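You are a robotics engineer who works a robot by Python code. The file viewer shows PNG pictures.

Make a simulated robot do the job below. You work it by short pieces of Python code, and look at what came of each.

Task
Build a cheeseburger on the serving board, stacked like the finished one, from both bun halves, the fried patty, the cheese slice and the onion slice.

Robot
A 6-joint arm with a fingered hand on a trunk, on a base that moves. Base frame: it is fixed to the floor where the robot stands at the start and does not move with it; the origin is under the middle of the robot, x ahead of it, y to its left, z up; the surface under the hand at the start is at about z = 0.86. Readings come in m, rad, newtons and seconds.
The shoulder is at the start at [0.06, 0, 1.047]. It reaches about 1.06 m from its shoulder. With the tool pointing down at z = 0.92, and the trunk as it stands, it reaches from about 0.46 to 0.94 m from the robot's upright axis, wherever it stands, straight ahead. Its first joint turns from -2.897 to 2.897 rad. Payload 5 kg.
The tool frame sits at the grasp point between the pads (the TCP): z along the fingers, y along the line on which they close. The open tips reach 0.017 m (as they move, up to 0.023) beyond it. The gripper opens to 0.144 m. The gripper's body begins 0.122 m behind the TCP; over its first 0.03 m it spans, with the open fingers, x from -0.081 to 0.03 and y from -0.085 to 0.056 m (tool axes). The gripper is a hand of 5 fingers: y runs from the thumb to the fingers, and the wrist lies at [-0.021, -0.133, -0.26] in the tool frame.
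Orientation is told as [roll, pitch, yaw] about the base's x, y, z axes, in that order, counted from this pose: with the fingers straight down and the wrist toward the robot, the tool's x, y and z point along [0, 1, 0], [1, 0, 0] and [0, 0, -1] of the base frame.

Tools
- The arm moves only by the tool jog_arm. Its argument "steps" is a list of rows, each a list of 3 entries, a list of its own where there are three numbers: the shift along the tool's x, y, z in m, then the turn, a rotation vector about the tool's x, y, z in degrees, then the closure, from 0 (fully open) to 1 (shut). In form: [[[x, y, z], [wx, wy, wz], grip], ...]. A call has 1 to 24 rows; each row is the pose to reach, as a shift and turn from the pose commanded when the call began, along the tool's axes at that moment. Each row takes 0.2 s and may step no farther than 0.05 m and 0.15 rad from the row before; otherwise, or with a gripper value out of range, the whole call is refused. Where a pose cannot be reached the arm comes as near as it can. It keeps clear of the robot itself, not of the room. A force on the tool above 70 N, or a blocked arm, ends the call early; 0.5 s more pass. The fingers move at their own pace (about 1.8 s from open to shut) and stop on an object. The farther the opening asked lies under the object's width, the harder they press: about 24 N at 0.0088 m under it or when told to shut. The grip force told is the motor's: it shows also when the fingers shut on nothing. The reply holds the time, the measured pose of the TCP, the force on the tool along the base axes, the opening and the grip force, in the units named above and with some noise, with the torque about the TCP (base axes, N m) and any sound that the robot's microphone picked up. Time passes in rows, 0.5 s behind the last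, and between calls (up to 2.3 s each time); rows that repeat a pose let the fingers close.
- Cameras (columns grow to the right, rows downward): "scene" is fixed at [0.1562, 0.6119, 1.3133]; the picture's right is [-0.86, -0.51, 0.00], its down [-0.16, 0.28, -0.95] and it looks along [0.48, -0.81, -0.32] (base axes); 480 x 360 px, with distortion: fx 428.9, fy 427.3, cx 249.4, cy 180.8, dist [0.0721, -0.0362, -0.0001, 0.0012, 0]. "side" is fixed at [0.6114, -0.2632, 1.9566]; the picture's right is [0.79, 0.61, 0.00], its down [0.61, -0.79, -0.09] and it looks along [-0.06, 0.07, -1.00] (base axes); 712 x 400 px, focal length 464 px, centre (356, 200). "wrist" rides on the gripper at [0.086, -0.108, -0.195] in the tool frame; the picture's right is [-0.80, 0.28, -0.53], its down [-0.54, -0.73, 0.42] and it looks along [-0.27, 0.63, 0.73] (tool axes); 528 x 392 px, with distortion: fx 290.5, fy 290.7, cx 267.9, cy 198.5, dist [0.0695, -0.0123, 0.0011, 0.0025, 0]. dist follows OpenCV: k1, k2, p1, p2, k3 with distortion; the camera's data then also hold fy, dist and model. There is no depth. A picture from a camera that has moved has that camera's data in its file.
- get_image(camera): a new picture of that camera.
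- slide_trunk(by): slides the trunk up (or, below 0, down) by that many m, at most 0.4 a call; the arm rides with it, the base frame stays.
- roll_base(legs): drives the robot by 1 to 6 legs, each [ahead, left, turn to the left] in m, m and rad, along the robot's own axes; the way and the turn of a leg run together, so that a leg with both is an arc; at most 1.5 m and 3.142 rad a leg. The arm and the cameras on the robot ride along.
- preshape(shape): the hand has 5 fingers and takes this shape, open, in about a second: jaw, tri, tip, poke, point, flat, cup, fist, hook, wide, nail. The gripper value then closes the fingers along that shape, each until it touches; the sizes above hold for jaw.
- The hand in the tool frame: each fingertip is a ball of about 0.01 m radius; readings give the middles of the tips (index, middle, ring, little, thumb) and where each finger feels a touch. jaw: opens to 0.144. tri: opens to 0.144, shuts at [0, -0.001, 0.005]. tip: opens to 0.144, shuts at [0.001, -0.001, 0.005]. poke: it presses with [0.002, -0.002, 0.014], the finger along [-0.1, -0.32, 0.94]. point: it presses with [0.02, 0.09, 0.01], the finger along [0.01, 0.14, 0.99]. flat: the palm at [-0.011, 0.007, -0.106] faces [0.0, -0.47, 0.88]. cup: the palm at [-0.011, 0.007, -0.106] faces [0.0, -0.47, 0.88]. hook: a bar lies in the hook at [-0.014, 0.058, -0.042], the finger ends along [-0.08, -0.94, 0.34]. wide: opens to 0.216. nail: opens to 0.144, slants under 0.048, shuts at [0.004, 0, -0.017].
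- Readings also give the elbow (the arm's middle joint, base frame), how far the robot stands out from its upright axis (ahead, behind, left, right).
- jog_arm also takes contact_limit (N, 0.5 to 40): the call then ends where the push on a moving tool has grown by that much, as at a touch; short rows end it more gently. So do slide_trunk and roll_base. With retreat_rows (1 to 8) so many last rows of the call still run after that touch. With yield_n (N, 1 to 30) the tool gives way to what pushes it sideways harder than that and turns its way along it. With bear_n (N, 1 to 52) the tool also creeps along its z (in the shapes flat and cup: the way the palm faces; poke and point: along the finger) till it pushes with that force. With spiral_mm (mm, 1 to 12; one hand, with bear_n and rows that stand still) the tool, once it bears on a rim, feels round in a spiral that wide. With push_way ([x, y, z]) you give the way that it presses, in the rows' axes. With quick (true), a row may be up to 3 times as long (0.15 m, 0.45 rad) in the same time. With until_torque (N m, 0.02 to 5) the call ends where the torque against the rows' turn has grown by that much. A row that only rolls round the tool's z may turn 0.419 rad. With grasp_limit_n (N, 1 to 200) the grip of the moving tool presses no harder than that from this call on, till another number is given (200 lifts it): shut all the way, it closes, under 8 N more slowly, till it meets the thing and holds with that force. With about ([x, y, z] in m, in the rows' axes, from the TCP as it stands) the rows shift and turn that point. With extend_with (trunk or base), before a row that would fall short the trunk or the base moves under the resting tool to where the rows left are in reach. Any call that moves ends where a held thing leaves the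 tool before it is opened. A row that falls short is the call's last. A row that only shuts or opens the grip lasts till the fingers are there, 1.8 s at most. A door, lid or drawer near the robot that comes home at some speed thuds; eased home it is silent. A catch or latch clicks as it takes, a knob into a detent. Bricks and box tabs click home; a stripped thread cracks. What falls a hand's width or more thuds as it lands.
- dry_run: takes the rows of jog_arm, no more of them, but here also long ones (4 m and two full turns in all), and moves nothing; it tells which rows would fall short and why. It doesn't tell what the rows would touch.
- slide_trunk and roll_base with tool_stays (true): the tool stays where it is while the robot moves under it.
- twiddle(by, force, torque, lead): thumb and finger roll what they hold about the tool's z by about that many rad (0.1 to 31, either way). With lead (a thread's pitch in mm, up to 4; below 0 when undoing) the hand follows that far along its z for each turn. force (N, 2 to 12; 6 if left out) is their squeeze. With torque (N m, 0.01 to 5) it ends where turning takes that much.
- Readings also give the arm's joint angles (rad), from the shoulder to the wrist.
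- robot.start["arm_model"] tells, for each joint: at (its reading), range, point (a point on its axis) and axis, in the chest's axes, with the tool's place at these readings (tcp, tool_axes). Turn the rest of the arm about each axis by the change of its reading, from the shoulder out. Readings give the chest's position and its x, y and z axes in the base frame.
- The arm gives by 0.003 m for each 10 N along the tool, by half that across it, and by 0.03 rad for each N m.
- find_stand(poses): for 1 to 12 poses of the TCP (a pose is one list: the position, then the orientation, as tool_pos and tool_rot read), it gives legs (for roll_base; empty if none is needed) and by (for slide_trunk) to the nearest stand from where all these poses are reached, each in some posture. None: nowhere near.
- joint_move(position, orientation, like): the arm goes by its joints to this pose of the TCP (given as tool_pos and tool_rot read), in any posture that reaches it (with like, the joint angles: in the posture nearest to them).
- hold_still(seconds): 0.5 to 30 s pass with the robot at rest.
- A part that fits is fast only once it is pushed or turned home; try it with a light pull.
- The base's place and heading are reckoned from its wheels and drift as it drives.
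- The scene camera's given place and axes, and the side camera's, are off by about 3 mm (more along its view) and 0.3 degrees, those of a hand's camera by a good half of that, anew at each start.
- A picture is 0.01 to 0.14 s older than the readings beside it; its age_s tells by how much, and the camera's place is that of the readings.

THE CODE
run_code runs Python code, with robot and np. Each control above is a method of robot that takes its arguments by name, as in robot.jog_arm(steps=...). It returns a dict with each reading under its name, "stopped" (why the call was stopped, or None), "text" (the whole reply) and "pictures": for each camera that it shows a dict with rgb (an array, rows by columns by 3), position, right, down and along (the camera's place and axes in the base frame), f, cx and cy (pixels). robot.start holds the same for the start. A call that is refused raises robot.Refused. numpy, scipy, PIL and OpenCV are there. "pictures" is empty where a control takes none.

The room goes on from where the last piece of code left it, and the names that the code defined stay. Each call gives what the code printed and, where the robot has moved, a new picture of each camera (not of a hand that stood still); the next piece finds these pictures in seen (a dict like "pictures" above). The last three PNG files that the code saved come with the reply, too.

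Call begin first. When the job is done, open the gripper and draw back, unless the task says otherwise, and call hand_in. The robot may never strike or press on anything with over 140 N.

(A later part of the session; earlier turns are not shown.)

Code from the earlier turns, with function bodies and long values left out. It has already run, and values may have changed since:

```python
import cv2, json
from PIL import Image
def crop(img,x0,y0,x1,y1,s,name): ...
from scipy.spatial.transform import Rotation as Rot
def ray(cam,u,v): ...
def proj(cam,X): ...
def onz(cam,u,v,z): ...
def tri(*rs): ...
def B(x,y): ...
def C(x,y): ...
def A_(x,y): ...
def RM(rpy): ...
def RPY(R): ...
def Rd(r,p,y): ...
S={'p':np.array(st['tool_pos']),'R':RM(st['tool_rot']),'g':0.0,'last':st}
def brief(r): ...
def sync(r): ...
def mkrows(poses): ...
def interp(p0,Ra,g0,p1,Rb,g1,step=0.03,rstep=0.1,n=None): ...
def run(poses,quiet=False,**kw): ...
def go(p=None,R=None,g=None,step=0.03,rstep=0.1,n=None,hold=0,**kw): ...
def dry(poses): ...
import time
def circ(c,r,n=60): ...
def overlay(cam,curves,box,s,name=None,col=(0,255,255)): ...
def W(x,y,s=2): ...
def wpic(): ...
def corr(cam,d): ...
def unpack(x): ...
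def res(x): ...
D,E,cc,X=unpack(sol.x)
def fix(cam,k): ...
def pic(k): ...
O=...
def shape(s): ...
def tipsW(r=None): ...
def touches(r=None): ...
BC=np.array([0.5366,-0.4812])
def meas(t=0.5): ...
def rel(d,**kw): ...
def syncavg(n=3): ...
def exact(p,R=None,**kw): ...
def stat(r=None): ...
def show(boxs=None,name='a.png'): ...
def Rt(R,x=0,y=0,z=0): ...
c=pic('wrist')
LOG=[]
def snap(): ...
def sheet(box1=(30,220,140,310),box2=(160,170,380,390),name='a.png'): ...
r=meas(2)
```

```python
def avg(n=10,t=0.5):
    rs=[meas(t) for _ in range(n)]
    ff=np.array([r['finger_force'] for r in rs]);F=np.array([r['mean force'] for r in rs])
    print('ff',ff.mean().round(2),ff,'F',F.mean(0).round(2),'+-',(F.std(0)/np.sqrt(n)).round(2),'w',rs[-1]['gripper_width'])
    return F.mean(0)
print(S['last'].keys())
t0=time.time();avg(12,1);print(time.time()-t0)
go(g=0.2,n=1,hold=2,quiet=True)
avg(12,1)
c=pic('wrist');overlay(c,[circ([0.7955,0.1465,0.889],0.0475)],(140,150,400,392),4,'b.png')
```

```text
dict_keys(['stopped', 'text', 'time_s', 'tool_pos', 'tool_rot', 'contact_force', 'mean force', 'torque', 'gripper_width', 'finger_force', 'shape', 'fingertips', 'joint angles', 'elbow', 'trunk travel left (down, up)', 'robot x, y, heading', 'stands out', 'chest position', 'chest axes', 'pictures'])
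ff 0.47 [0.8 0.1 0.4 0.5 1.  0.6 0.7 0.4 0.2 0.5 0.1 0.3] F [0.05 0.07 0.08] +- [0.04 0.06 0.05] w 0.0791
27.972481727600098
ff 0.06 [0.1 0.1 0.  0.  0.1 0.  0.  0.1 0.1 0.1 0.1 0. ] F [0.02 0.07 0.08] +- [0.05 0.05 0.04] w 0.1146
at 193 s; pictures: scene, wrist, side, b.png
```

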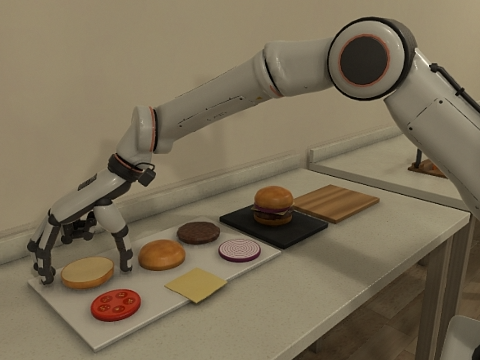

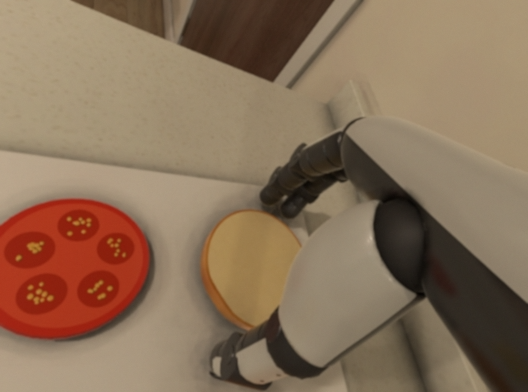

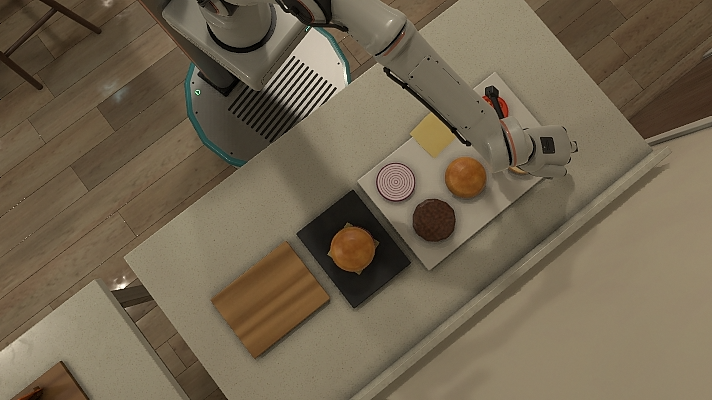

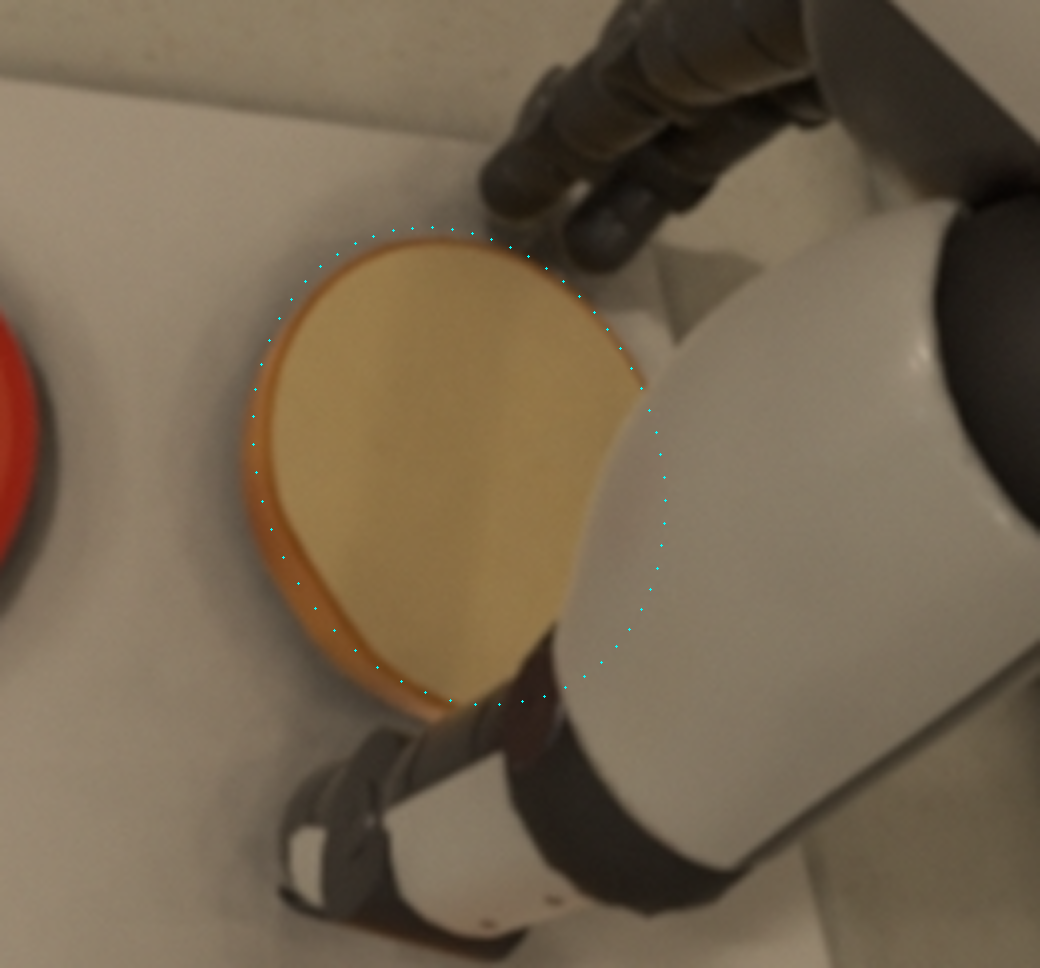

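```python
rel([0,0,0.1],quiet=True)
go([0.62,0.20,1.08],Rd(0,0,20))
rows=[]
for shp in ['jaw','wide','cup','hook','flat']:
    shape(shp);print(shp);ims=[]
    for g in ([0.2,0.45,0.6,0.8] if shp!='wide' else [0.3,0.5,0.62,0.8]):
        r=go(g=g,n=1,hold=1,quiet=True)
        print(g,r['gripper_width'],np.round(np.array(r['fingertips'])*1000).astype(int).tolist())
        a=pic('scene');u,v=proj(a,S['p']+[0,0,0.05])[0].astype(int)
        ims.append(overlay(a,[],(u-90,v-65,u+90,v+65),2))
    rows.append(np.hstack(ims))
    go(g=0,n=1,quiet=True)
Image.fromarray(np.vstack(rows)).save('a.png')
shape('jaw');
```

```text
t 196.2 pos [0.6183, 0.199, 1.0815] rpy [ 0.3 -0.3 19.9] F [-0.2, -0.4, 0.3] w 0.1148 ff 0.1 stop None
jaw
0.2 0.1173 [[8, 70, 6], [-16, 68, 6], [-39, 68, -1], [-60, 70, -21], [0, -69, 4]]
0.45 0.0793 [[8, 49, 6], [-16, 49, 6], [-38, 50, 0], [-61, 54, -17], [0, -51, 5]]
0.6 0.0569 [[10, 39, 6], [-16, 39, 5], [-39, 40, 1], [-61, 42, -17], [0, -40, 4]]
0.8 0.0287 [[8, 24, 6], [-15, 25, 5], [-39, 25, 2], [-60, 28, -16], [0, -26, 4]]
wide
0.3 0.1524 [[9, 85, 2], [-16, 87, 3], [-39, 88, -2], [-61, 83, -29], [1, -88, 0]]
0.5 0.11 [[10, 65, 5], [-15, 63, 6], [-40, 65, 0], [-61, 67, -20], [-1, -65, 5]]
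0.62 0.0828 [[8, 51, 6], [-16, 51, 5], [-38, 52, 0], [-61, 54, -17], [1, -52, 5]]
0.8 0.0438 [[8, 32, 6], [-16, 32, 6], [-40, 32, 0], [-60, 36, -17], [0, -33, 4]]
cup
0.2 0.0565 [[26, 134, -31], [-13, 147, -23], [-54, 140, -35], [-91, 106, -51], [73, 60, -50]]
0.45 0.0565 [[26, 134, -31], [-13, 147, -23], [-54, 140, -35], [-91, 106, -51], [73, 60, -50]]
0.6 0.0565 [[26, 134, -31], [-13, 147, -23], [-54, 140, -35], [-91, 106, -51], [73, 60, -50]]
0.8 0.0565 [[26, 134, -31], [-13, 147, -23], [-54, 140, -35], [-91, 106, -51], [73, 60, -50]]
hook
0.2 0.0325 [[11, 32, -31], [-15, 36, -23], [-40, 29, -29], [-64, 18, -50], [70, 69, -59]]
0.45 0.0261 [[11, 24, -39], [-15, 26, -31], [-39, 19, -39], [-64, 11, -56], [66, 71, -60]]
0.6 0.0261 [[11, 24, -39], [-15, 26, -31], [-39, 19, -39], [-64, 11, -56], [66, 71, -60]]
0.8 0.0261 [[11, 24, -39], [-15, 26, -31], [-39, 19, -39], [-64, 11, -56], [66, 71, -60]]
flat
0.2 0.1365 [[17, 137, -34], [-15, 151, -28], [-47, 139, -34], [-78, 107, -51], [57, 80, -67]]
0.45 0.1365 [[17, 137, -34], [-15, 151, -28], [-47, 139, -34], [-78, 107, -51], [57, 80, -67]]
0.6 0.1365 [[17, 137, -34], [-15, 151, -28], [-47, 139, -34], [-78, 107, -51], [57, 80, -67]]
0.8 0.1365 [[17, 137, -34], [-15, 151, -28], [-47, 139, -34], [-78, 107, -51], [57, 80, -67]]
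at 286 s; pictures: scene, wrist, side, a.png
```

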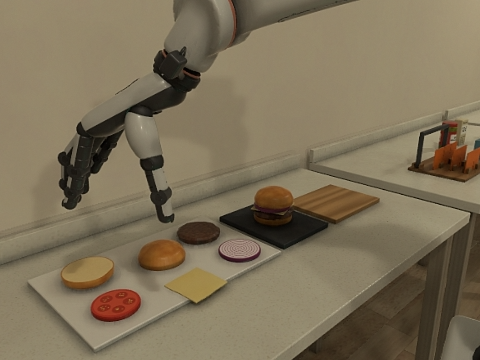

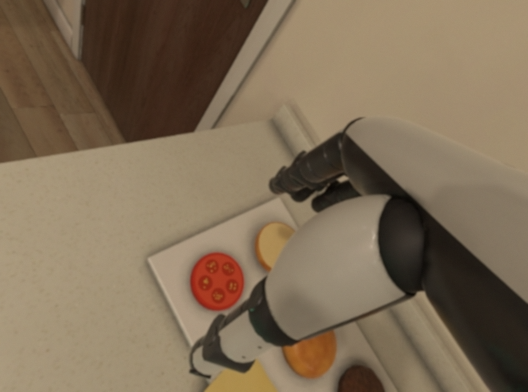

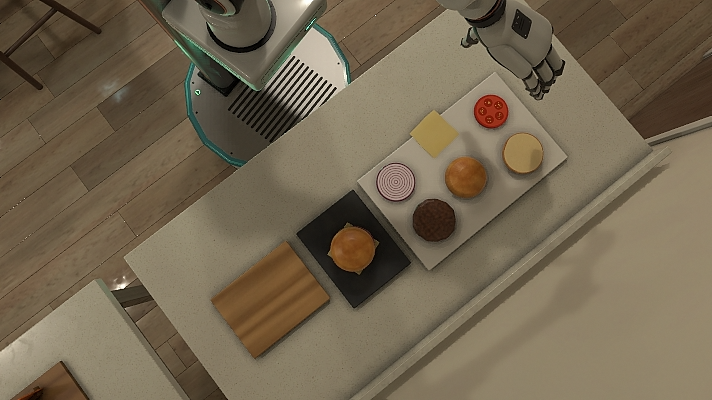

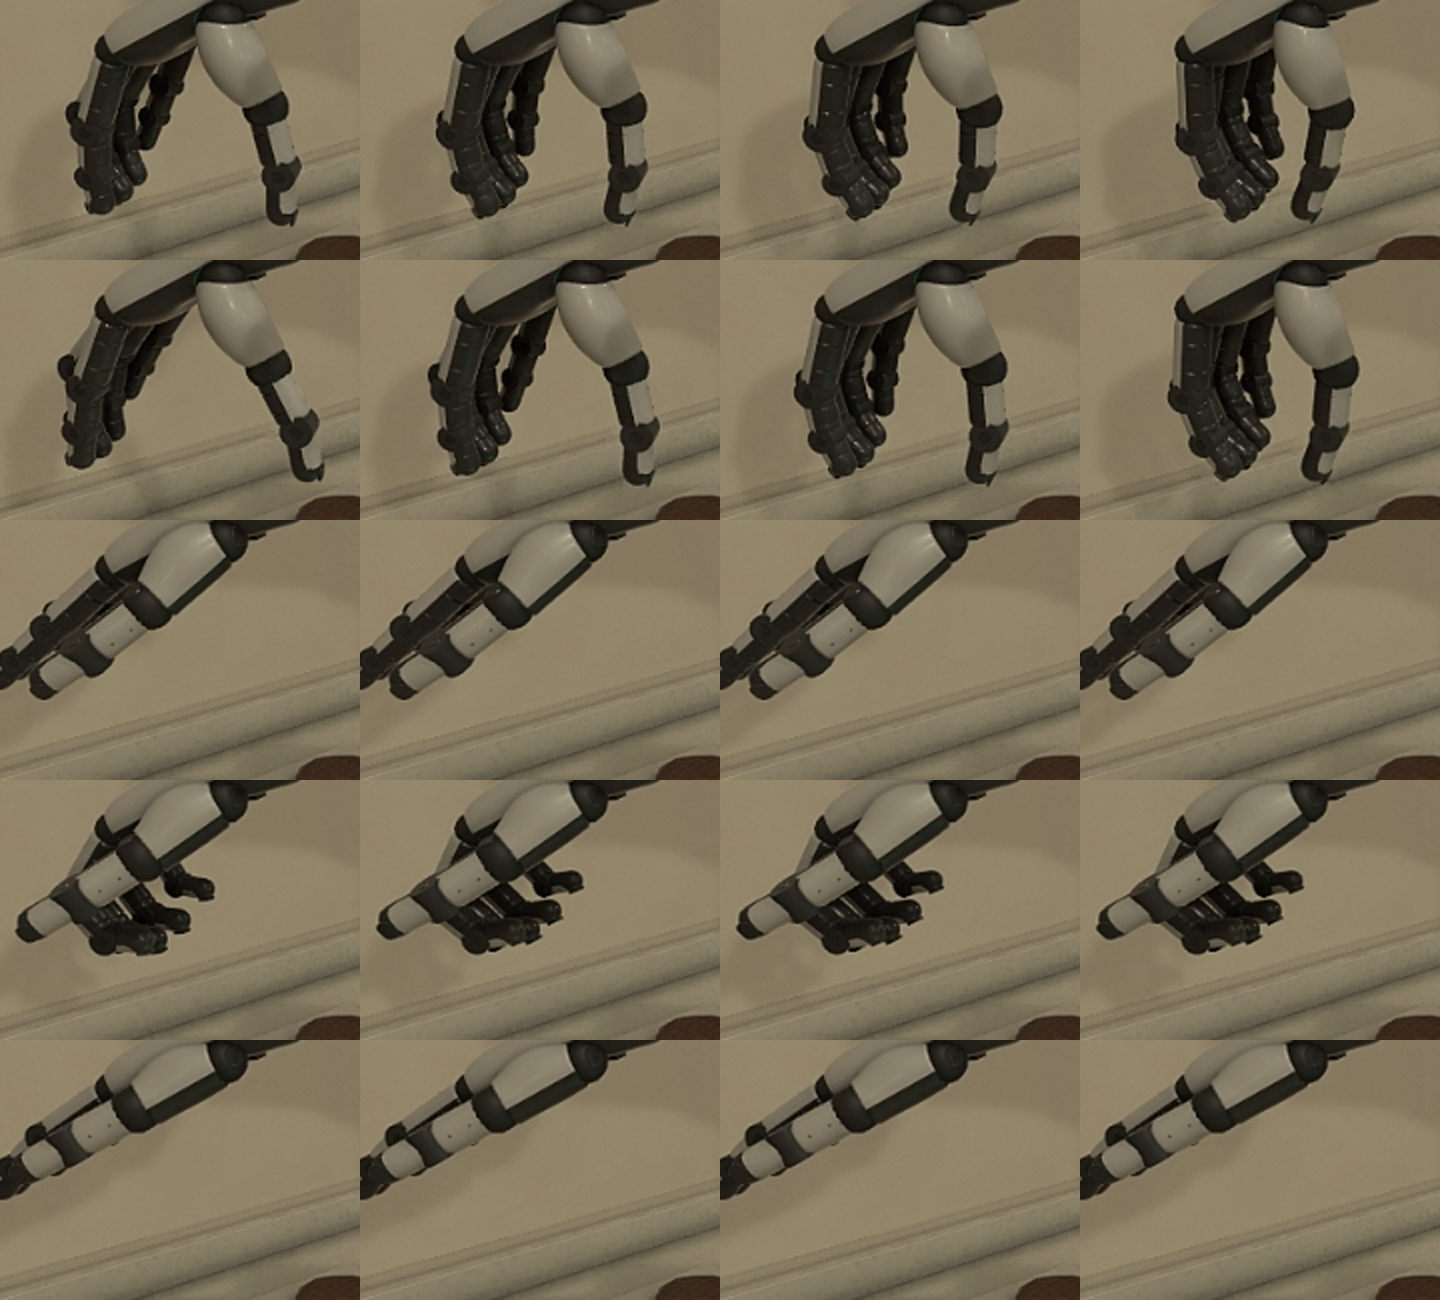

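```python
shape('tri')
go([0.78,0.07,1.0],Rd(0,0,0),g=0.18)
meas();c=pic('wrist');c2=pic('scene')
O['bottom']=([0.7925,0.1425,0.889],0.0475)
overlay(c,[circ(*O['bottom'])],(70,170,230,330),6,'a.png')
overlay(c2,[circ(*O['bottom']),circ([0.7925,0.1425,0.870],0.040)],(40,230,140,310),10,'b.png');
```

```text
t 289.3 pos [0.7807, 0.0671, 0.9999] rpy [ 0.2 -0.2  0.1] F [0.2, 0.6, 0.0] w 0.119 ff 0.1 stop None
at 290 s; pictures: scene, wrist, side, a.png, b.png
```

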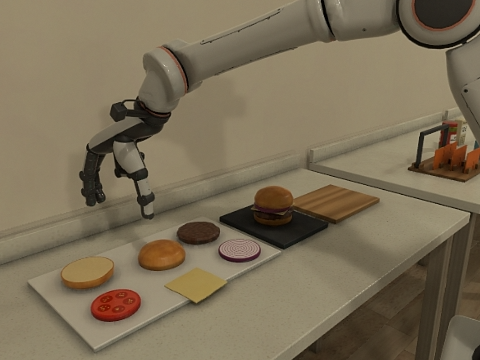

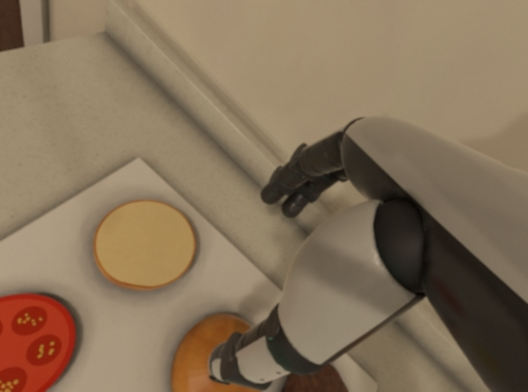

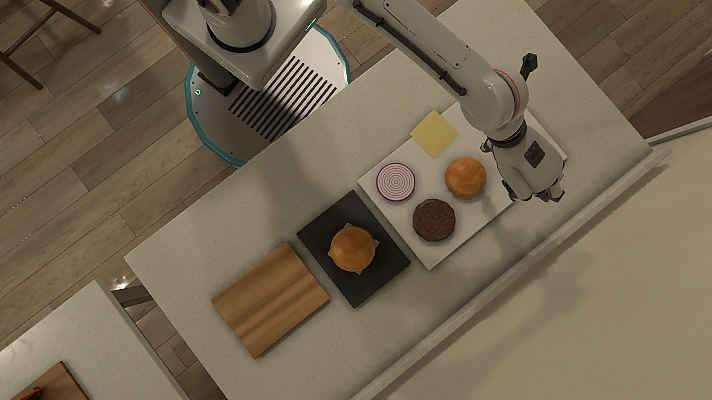

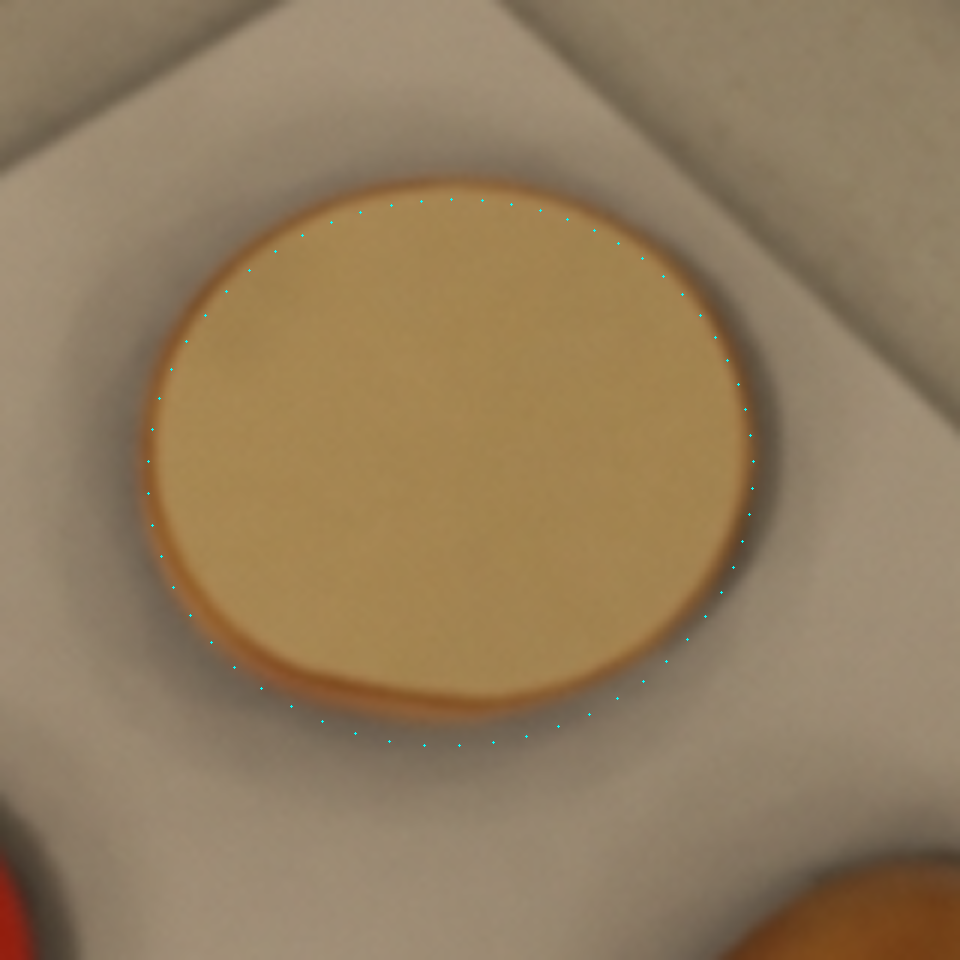

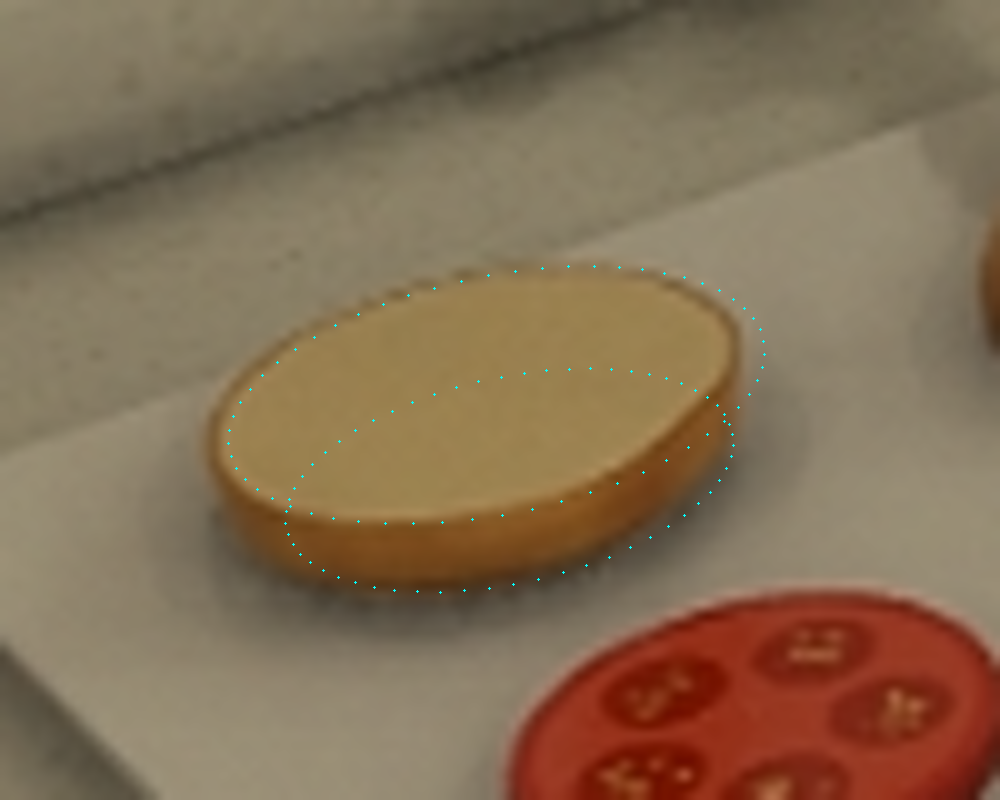

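```python
def ffavg(n=5):
    rs=[meas(0.5) for _ in range(n)]
    ff=np.array([r['finger_force'] for r in rs]);F=np.mean([r['mean force'] for r in rs],0)
    print('  ff',ff.mean().round(2),ff,'F',F.round(2),end=' ');stat()
    return ff.mean()
Rg=Rt(Rd(0,0,15),x=-1.0)
go([0.7955,0.1455,0.97],Rg,quiet=True)
exact([0.7955,0.1455,0.897],Rg,step=0.02)
r=go([0.7955,0.1455,0.880],step=0.001,contact_limit=2)
rel([0,0,0.0005],quiet=True)
LOG=[]
for g in [0.33,0.40,0.44,0.47,0.50]:
    r=go(g=g,n=1,hold=3,grasp_limit_n=3,quiet=True);print(g,end=' ')
    if g>0.42:
        f=ffavg();snap()
        if f>1.2: break
sheet()
```

```text
t 295.0 pos [0.795, 0.1447, 0.8961] rpy [ 0.2 -1.1 15.1] F [-0.2, -0.6, 0.5] w 0.119 ff 0.0 stop None
!! stopped/err stopped in row 14: the force on the tool changed by as much as was asked; the commanded pose now lies on the row's line, as far along as the tool got 0.0061
t 298.2 pos [0.7948, 0.1452, 0.8861] rpy [ 0.3 -0.9 15.2] F [0.2, 0.2, -0.1] w 0.1183 ff 0.0 stop stopped in row 14: the force on the tool changed by as much as was asked; the commanded pose now lies on the row's line, as far along as the tool got
0.33 0.4 0.44   ff 0.52 [0.7 0.7 0.3 0.5 0.4] F [0.12 0.03 1.31] w 0.0776 ff 0.4 ['mean force: [-0.19, 0.01, 1.45]', 'touch: [-, -, -, -, [0.0049, -0.0574, 0.0172]]'] [[11.9, 48.5, 5.5], [-11.4, 48.9, 6.0], [0.0, -50.8, 4.1]]
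0.47   ff 0.7 [1.  0.2 0.5 0.9 0.9] F [ 0.02 -0.11  1.52] w 0.0736 ff 0.9 ['mean force: [0.19, -0.08, 1.46]', 'touch: [-, -, -, -, [0.0044, -0.055, 0.0163]]'] [[12.3, 46.0, 5.1], [-11.8, 46.4, 6.0], [-0.1, -49.0, 3.9]]
0.5   ff 0.44 [0.4 0.6 0.1 0.8 0.3] F [0.29 0.13 1.68] w 0.0699 ff 0.3 ['mean force: [0.27, 0.36, 1.94]', 'touch: [-, -, -, -, [0.005, -0.0524, 0.0167]]'] [[12.3, 45.0, 6.9], [-12.1, 44.9, 5.8], [0.2, -47.1, 4.1]]
at 314 s; pictures: scene, wrist, side, a.png
```

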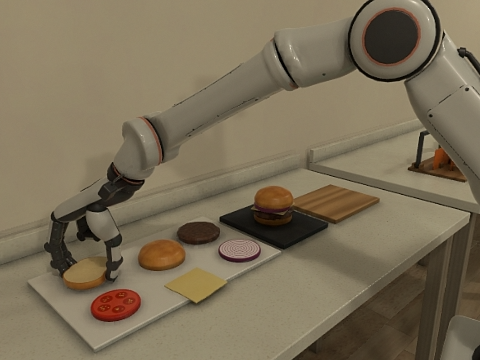

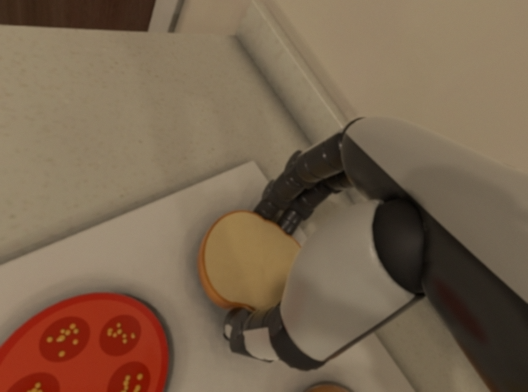

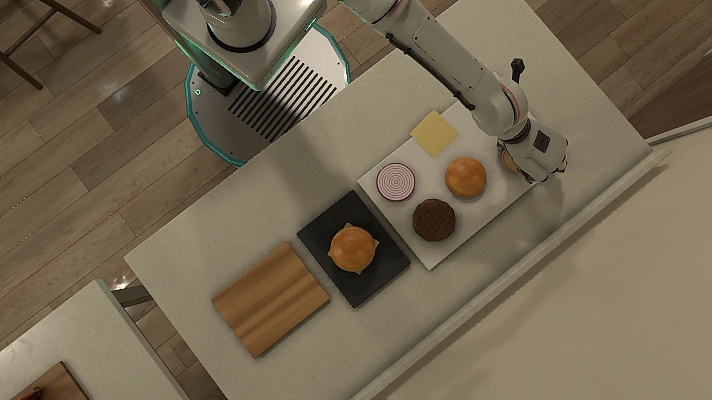

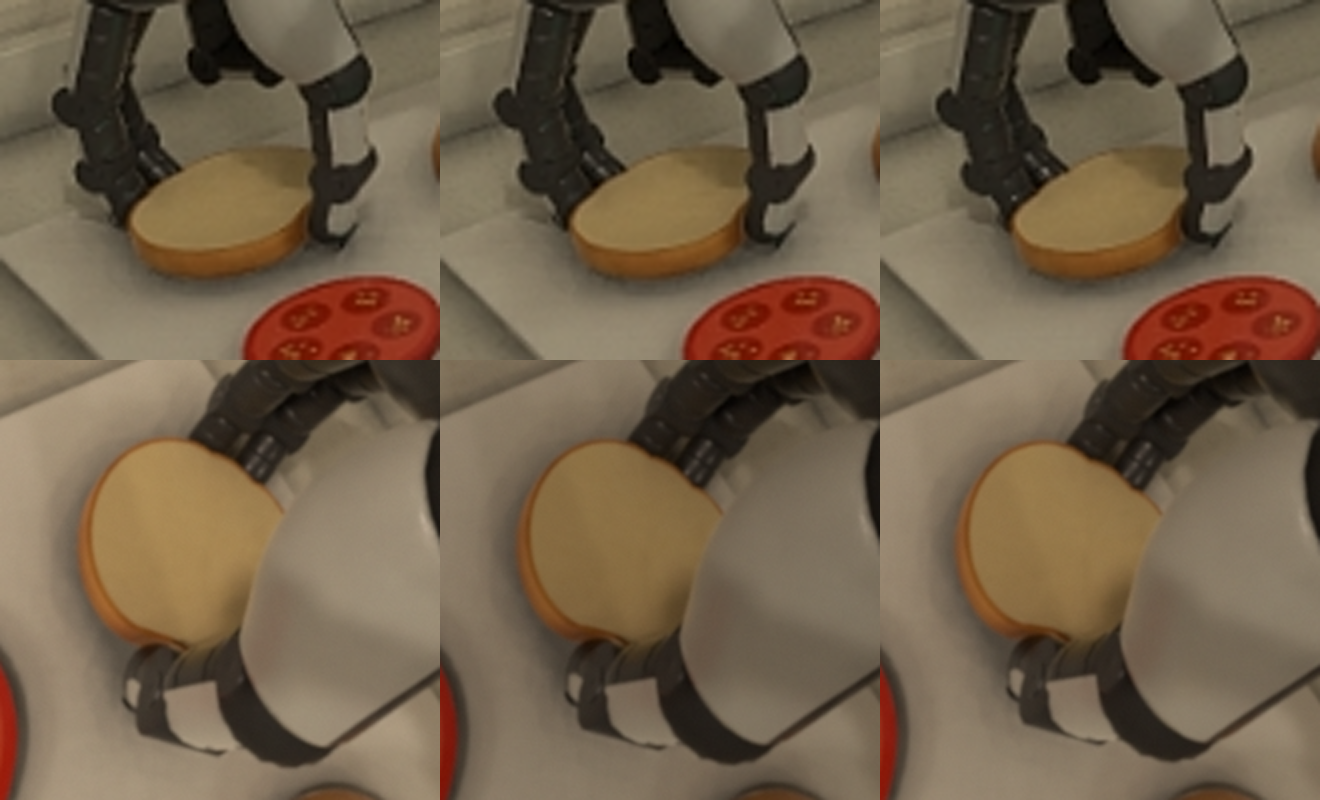

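```python
LOG=[];snap()
r=rel([0,0,0.012],n=1);stat();snap()
r=meas(0.5);stat();snap()
r=meas(1.5);stat();snap()
sheet()
```

```text
t 314.3 pos [0.7947, 0.145, 0.8982] rpy [ 0.3 -1.1 15.1] F [-0.1, 1.0, -0.9] w 0.0696 ff 0.7 stop None
w 0.0696 ff 0.7 [] [[12.3, 45.0, 6.9], [-12.1, 44.9, 5.8], [0.2, -47.1, 4.1]]
w 0.0696 ff 0.6 ['mean force: [0.24, 0.28, -0.4]'] [[12.3, 45.0, 6.9], [-12.1, 44.9, 5.8], [0.2, -47.1, 4.1]]
w 0.0696 ff 0.7 ['mean force: [0.27, 0.12, 0.15]'] [[12.3, 45.0, 6.9], [-12.1, 44.9, 5.8], [0.2, -47.1, 4.1]]
at 316 s; pictures: scene, wrist, side, a.png
```

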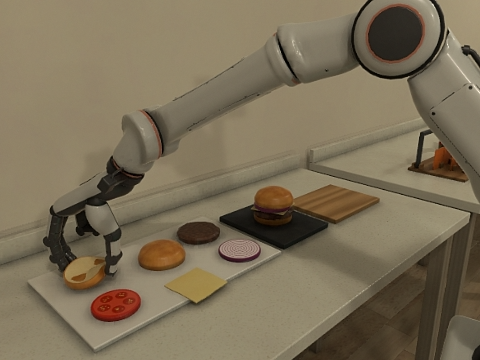

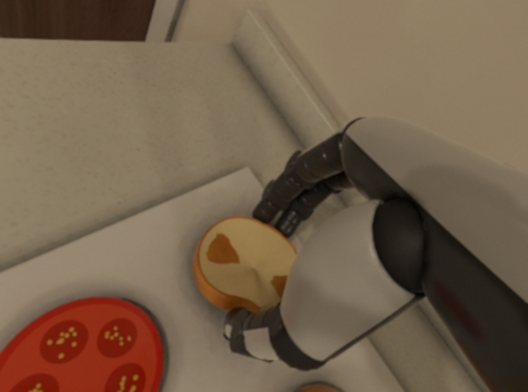

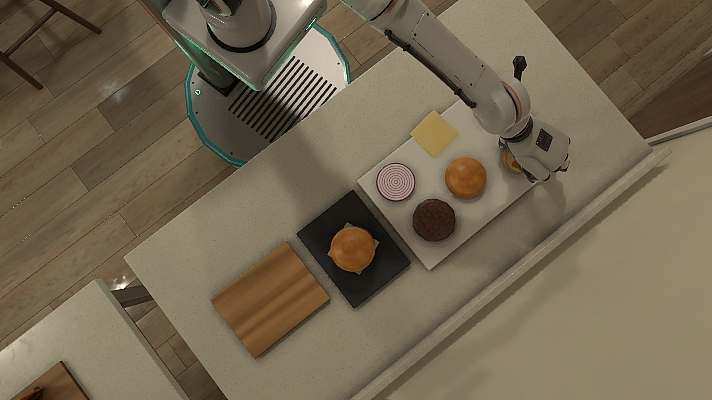

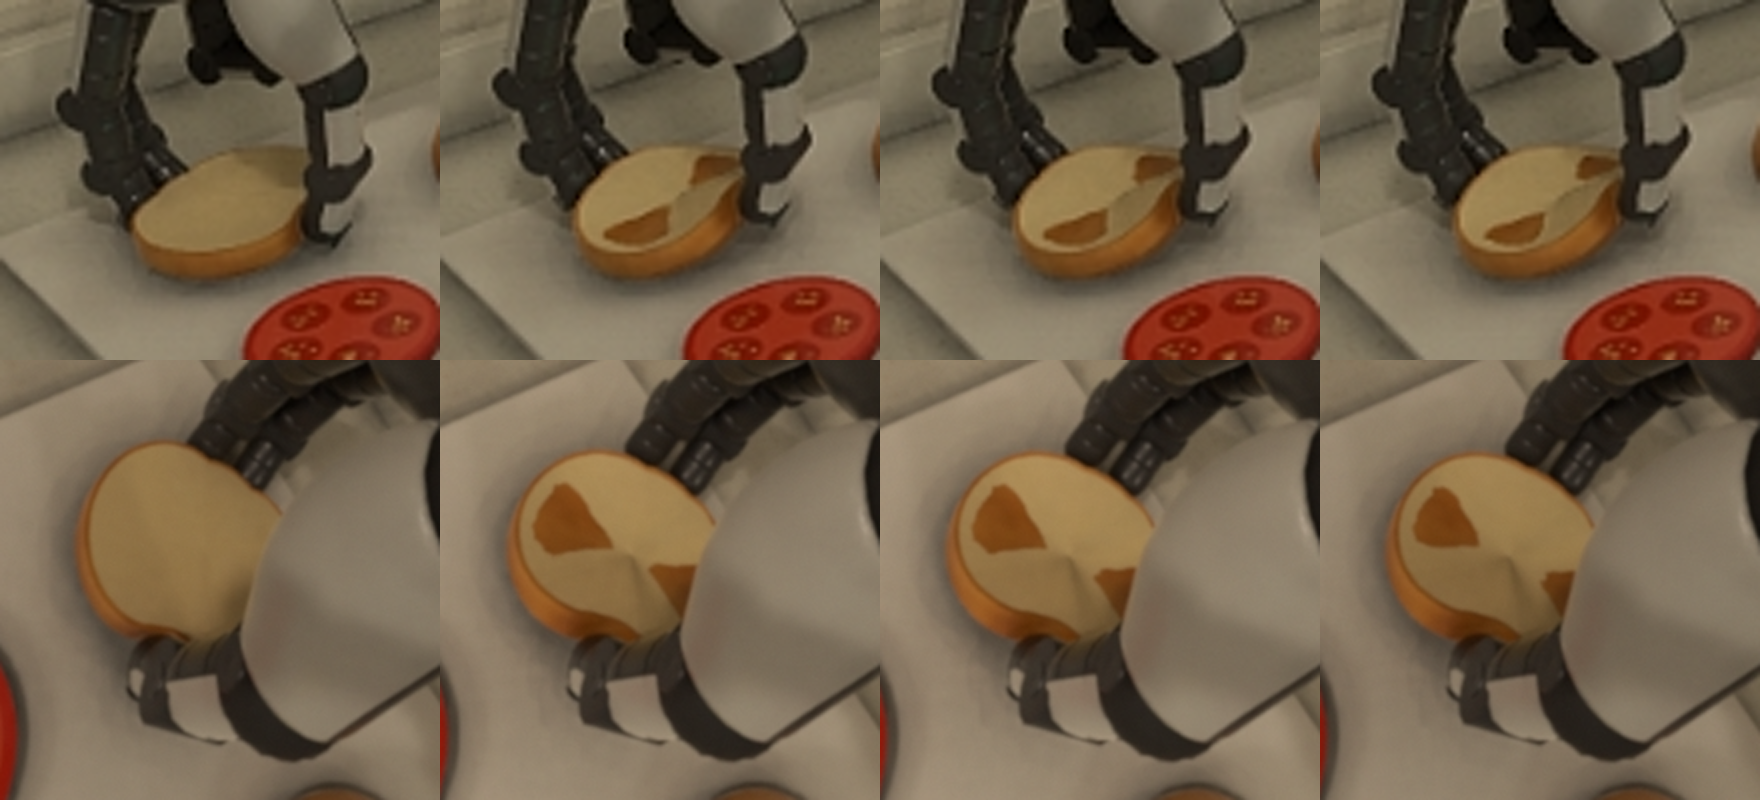

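```python
LOG=[]
r=rel([0,0,0.006],n=2);stat();snap()
r=rel([0,0,0.006],n=2);stat();snap()
r=meas(1.5);stat();snap()
sheet()
```

```text
t 316.9 pos [0.7955, 0.146, 0.9058] rpy [ 0.3 -1.1 15.1] F [-0.3, -0.9, -0.8] w 0.0694 ff 0.8 stop None
w 0.0694 ff 0.8 [] [[12.3, 45.0, 6.9], [-12.6, 44.0, 6.4], [0.2, -47.1, 4.1]]
!! stopped/err stopped in row 2: the held thing left the tool; the commanded pose is now the measured one 0.0015
t 318.0 pos [0.7956, 0.1464, 0.9111] rpy [ 0.3 -1.1 15.1] F [0.1, 0.2, -0.8] w 0.0711 ff 0.0 stop stopped in row 2: the held thing left the tool; the commanded pose is now the measured one
w 0.0711 ff 0.0 [] [[12.0, 47.0, 5.4], [-11.9, 45.6, 5.5], [0.2, -47.1, 4.1]]
w 0.0711 ff 0.1 ['mean force: [-0.05, -0.12, 0.12]'] [[12.0, 47.0, 5.4], [-11.9, 45.6, 5.5], [0.2, -47.1, 4.1]]
at 319 s; pictures: scene, wrist, side, a.png
```

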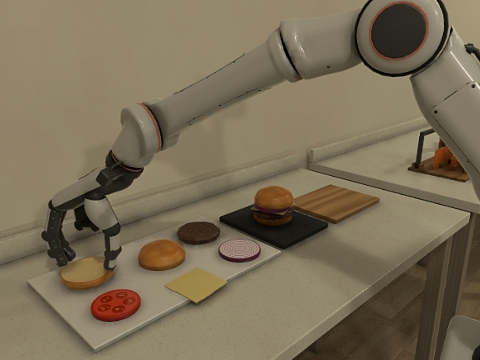

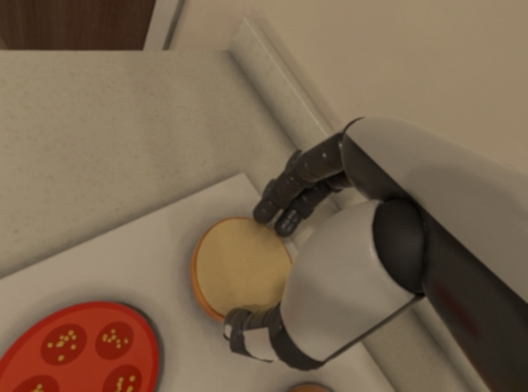

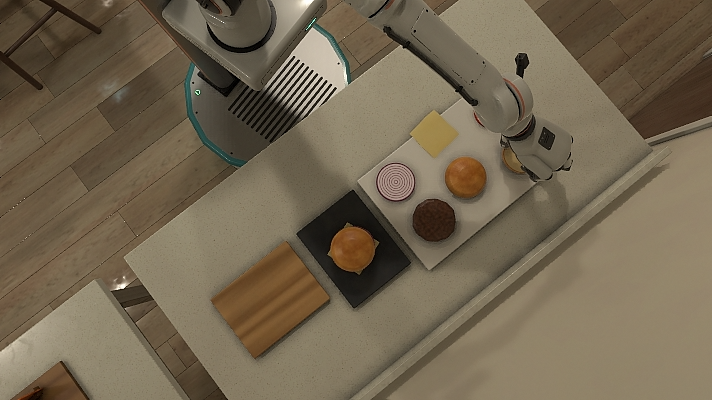

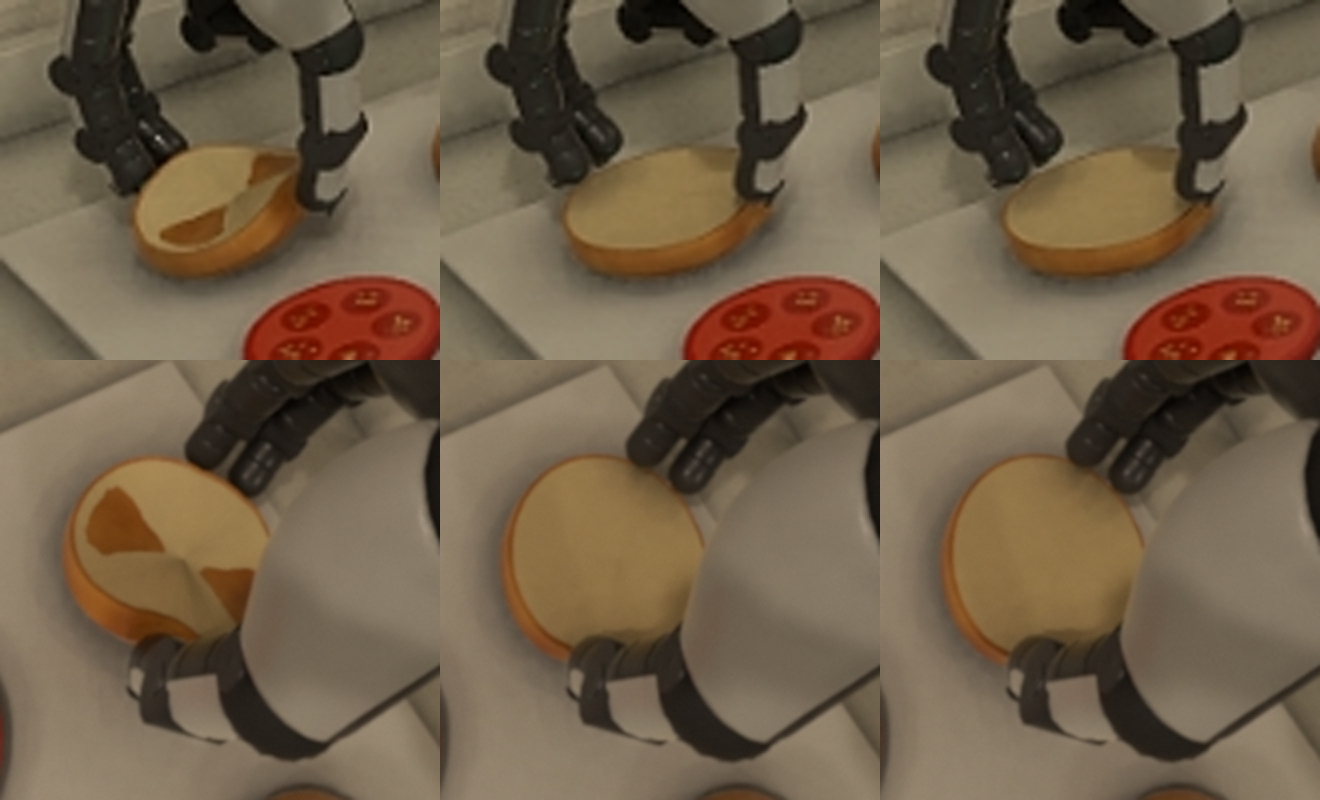

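```python
go(g=0.18,n=1,hold=1,quiet=True)
rel([0,0,0.04],quiet=True)
go([0.78,0.07,1.0],Rd(0,0,0))
meas();c=pic('wrist');c2=pic('scene')
O['bottom']=([0.7955,0.1455,0.889],0.0475)
overlay(c,[circ(*O['bottom'])],(70,170,230,330),6,'a.png')
overlay(c2,[circ(*O['bottom'])],(40,230,140,310),10,'b.png');
```

```text
t 322.7 pos [0.7793, 0.0701, 1.0] rpy [ 0.2 -0.4 -0.1] F [-0.6, -1.1, 0.0] w 0.1194 ff 0.0 stop None
at 323 s; pictures: scene, wrist, side, a.png, b.png
```

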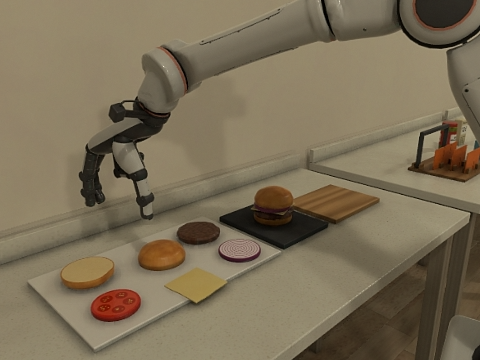

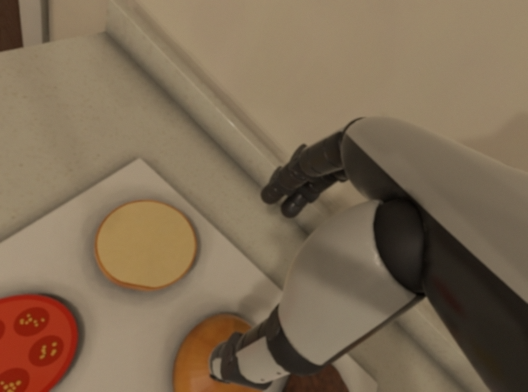

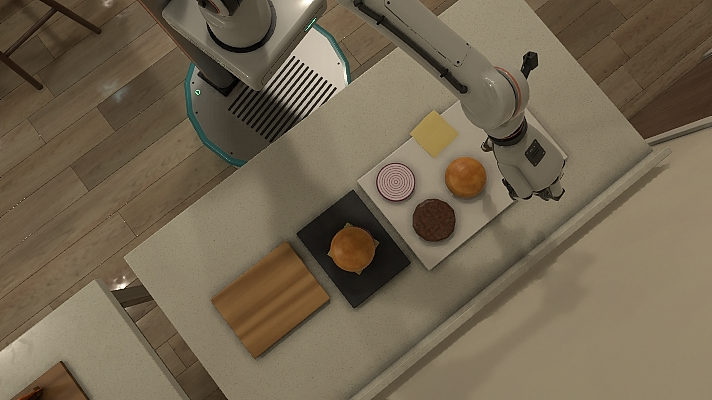

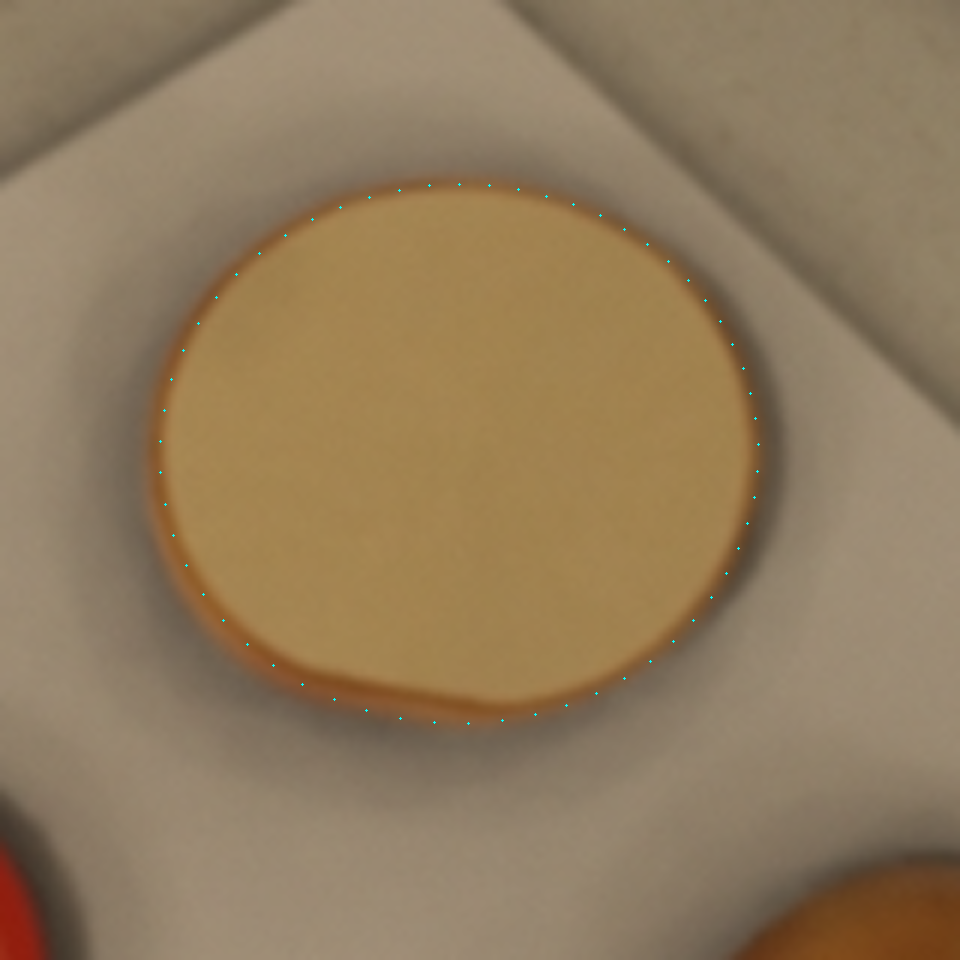

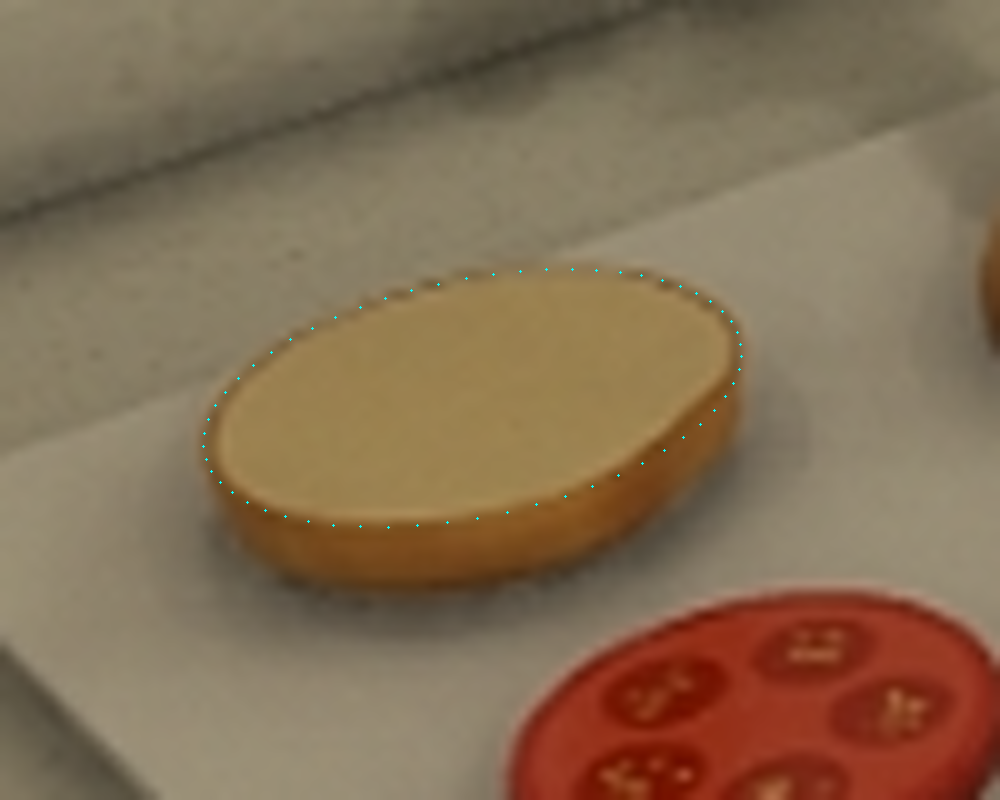

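```python
TC=np.array([0.888,0.209]);nf=np.array([0.972,-0.235]);nl=np.array([0.235,0.972])
pc=TC-0.019*nf-0.019*nl;print(pc)
for yaw in (-59,-45,-30,76,121):
    print(yaw);dry([([*pc,0.97],Rd(0,0,yaw)),([*pc,0.877],Rd(0,0,yaw))])
# foot of the backsplash and counter edges from the top camera
for uv in [B(560,925),B(1135,455),B(850,690)]:
    p=onz(cc['sd'],*uv,0.86);print(p,(p[:2]-TC)@nf)
for uv in [(200,198),(460,0),(125,258),(530,3),(655,150)]:
    p=onz(cc['sd'],*uv,0.86);print(uv,p,(p[:2]-TC)@nf,(p[:2]-TC)@nl)
print(robot.find_stand(poses=[[*pc,0.877,0,0,np.radians(-59)],[*pc,1.0,0,0,np.radians(-59)],[*BC,0.89,0,0,np.radians(-40)]])['text'])
```

```text
[0.8651 0.195 ]
-59
would fall short: row 1, 2 (row 1: the arm is stretched; short by 0.018 m and 0.122 rad; no clear posture reaches the last pose from here; it does with the base 0.1 m ahead and 0.0 to the left; it does with the tool turned by [0.14, -0.227, 0.0] rad about the base axes; with extend_with the robot looks for a place from which the rows are in reach)
fingertips at the last pose, as now bent (base frame): [[0.91, 0.142, 0.871], [0.89, 0.129, 0.871], [0.828, 0.184, 0.956], [0.813, 0.178, 0.965], [0.828, 0.254, 0.873]]
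-45
every row is in reach
fingertips at the last pose, as now bent (base frame): [[0.922, 0.154, 0.871], [0.905, 0.137, 0.871], [0.832, 0.176, 0.956], [0.819, 0.166, 0.965], [0.815, 0.244, 0.873]]
-30
every row is in reach
fingertips at the last pose, as now bent (base frame): [[0.93, 0.171, 0.871], [0.918, 0.15, 0.871], [0.838, 0.168, 0.956], [0.828, 0.155, 0.965], [0.804, 0.229, 0.873]]
76
would fall short: row 1, 2 (row 1: the arm is stretched; short by 0.029 m and 0.227 rad; no clear posture reaches the last pose from here; it does with the base 0.1 m ahead and 0.0 to the left; it does with the tool turned by [0.279, -0.454, 0.0] rad about the base axes; with extend_with the robot looks for a place from which the rows are in reach)
fingertips at the last pose, as now bent (base frame): [[0.869, 0.264, 0.871], [0.893, 0.259, 0.871], [0.897, 0.176, 0.956], [0.912, 0.17, 0.965], [0.847, 0.127, 0.873]]
121
would fall short: row 1, 2 (row 1: the arm is stretched; short by 0.065 m and 0.873 rad; no clear posture reaches the last pose from here; it does with the base 0.2 m ahead and 0.0 to the left; with extend_with the robot looks for a place from which the rows are in reach)
fingertips at the last pose, as now bent (base frame): [[0.818, 0.247, 0.871], [0.839, 0.26, 0.871], [0.9, 0.204, 0.956], [0.915, 0.211, 0.965], [0.9, 0.135, 0.873]]
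[ 0.845 -0.444  0.86 ] 0.11170997587817
[0.9866 0.121  0.86  ] 0.11654037685568537
[ 0.9162 -0.1649  0.86  ] 0.11530657333301375
(200, 198) [ 0.257 -0.402  0.86 ] -0.46971021609194546 -0.7421321061512761
(460, 0) [0.4532 0.3714 0.86  ] -0.4608438409860901 0.05570295190173096
(125, 258) [ 0.2078 -0.6184  0.86  ] -0.4667041642478544 -0.9641279425693503
(530, 3) [0.5949 0.4714 0.86  ] -0.34656873844628305 0.1861236829192941
(655, 150) [1.0483 0.3552 0.86  ] 0.1214795794072059 0.17983225805676661
legs: [[0.15, 0.075, 0.0]]
by: 0.1
at 323 s; pictures: scene, wrist, side
```

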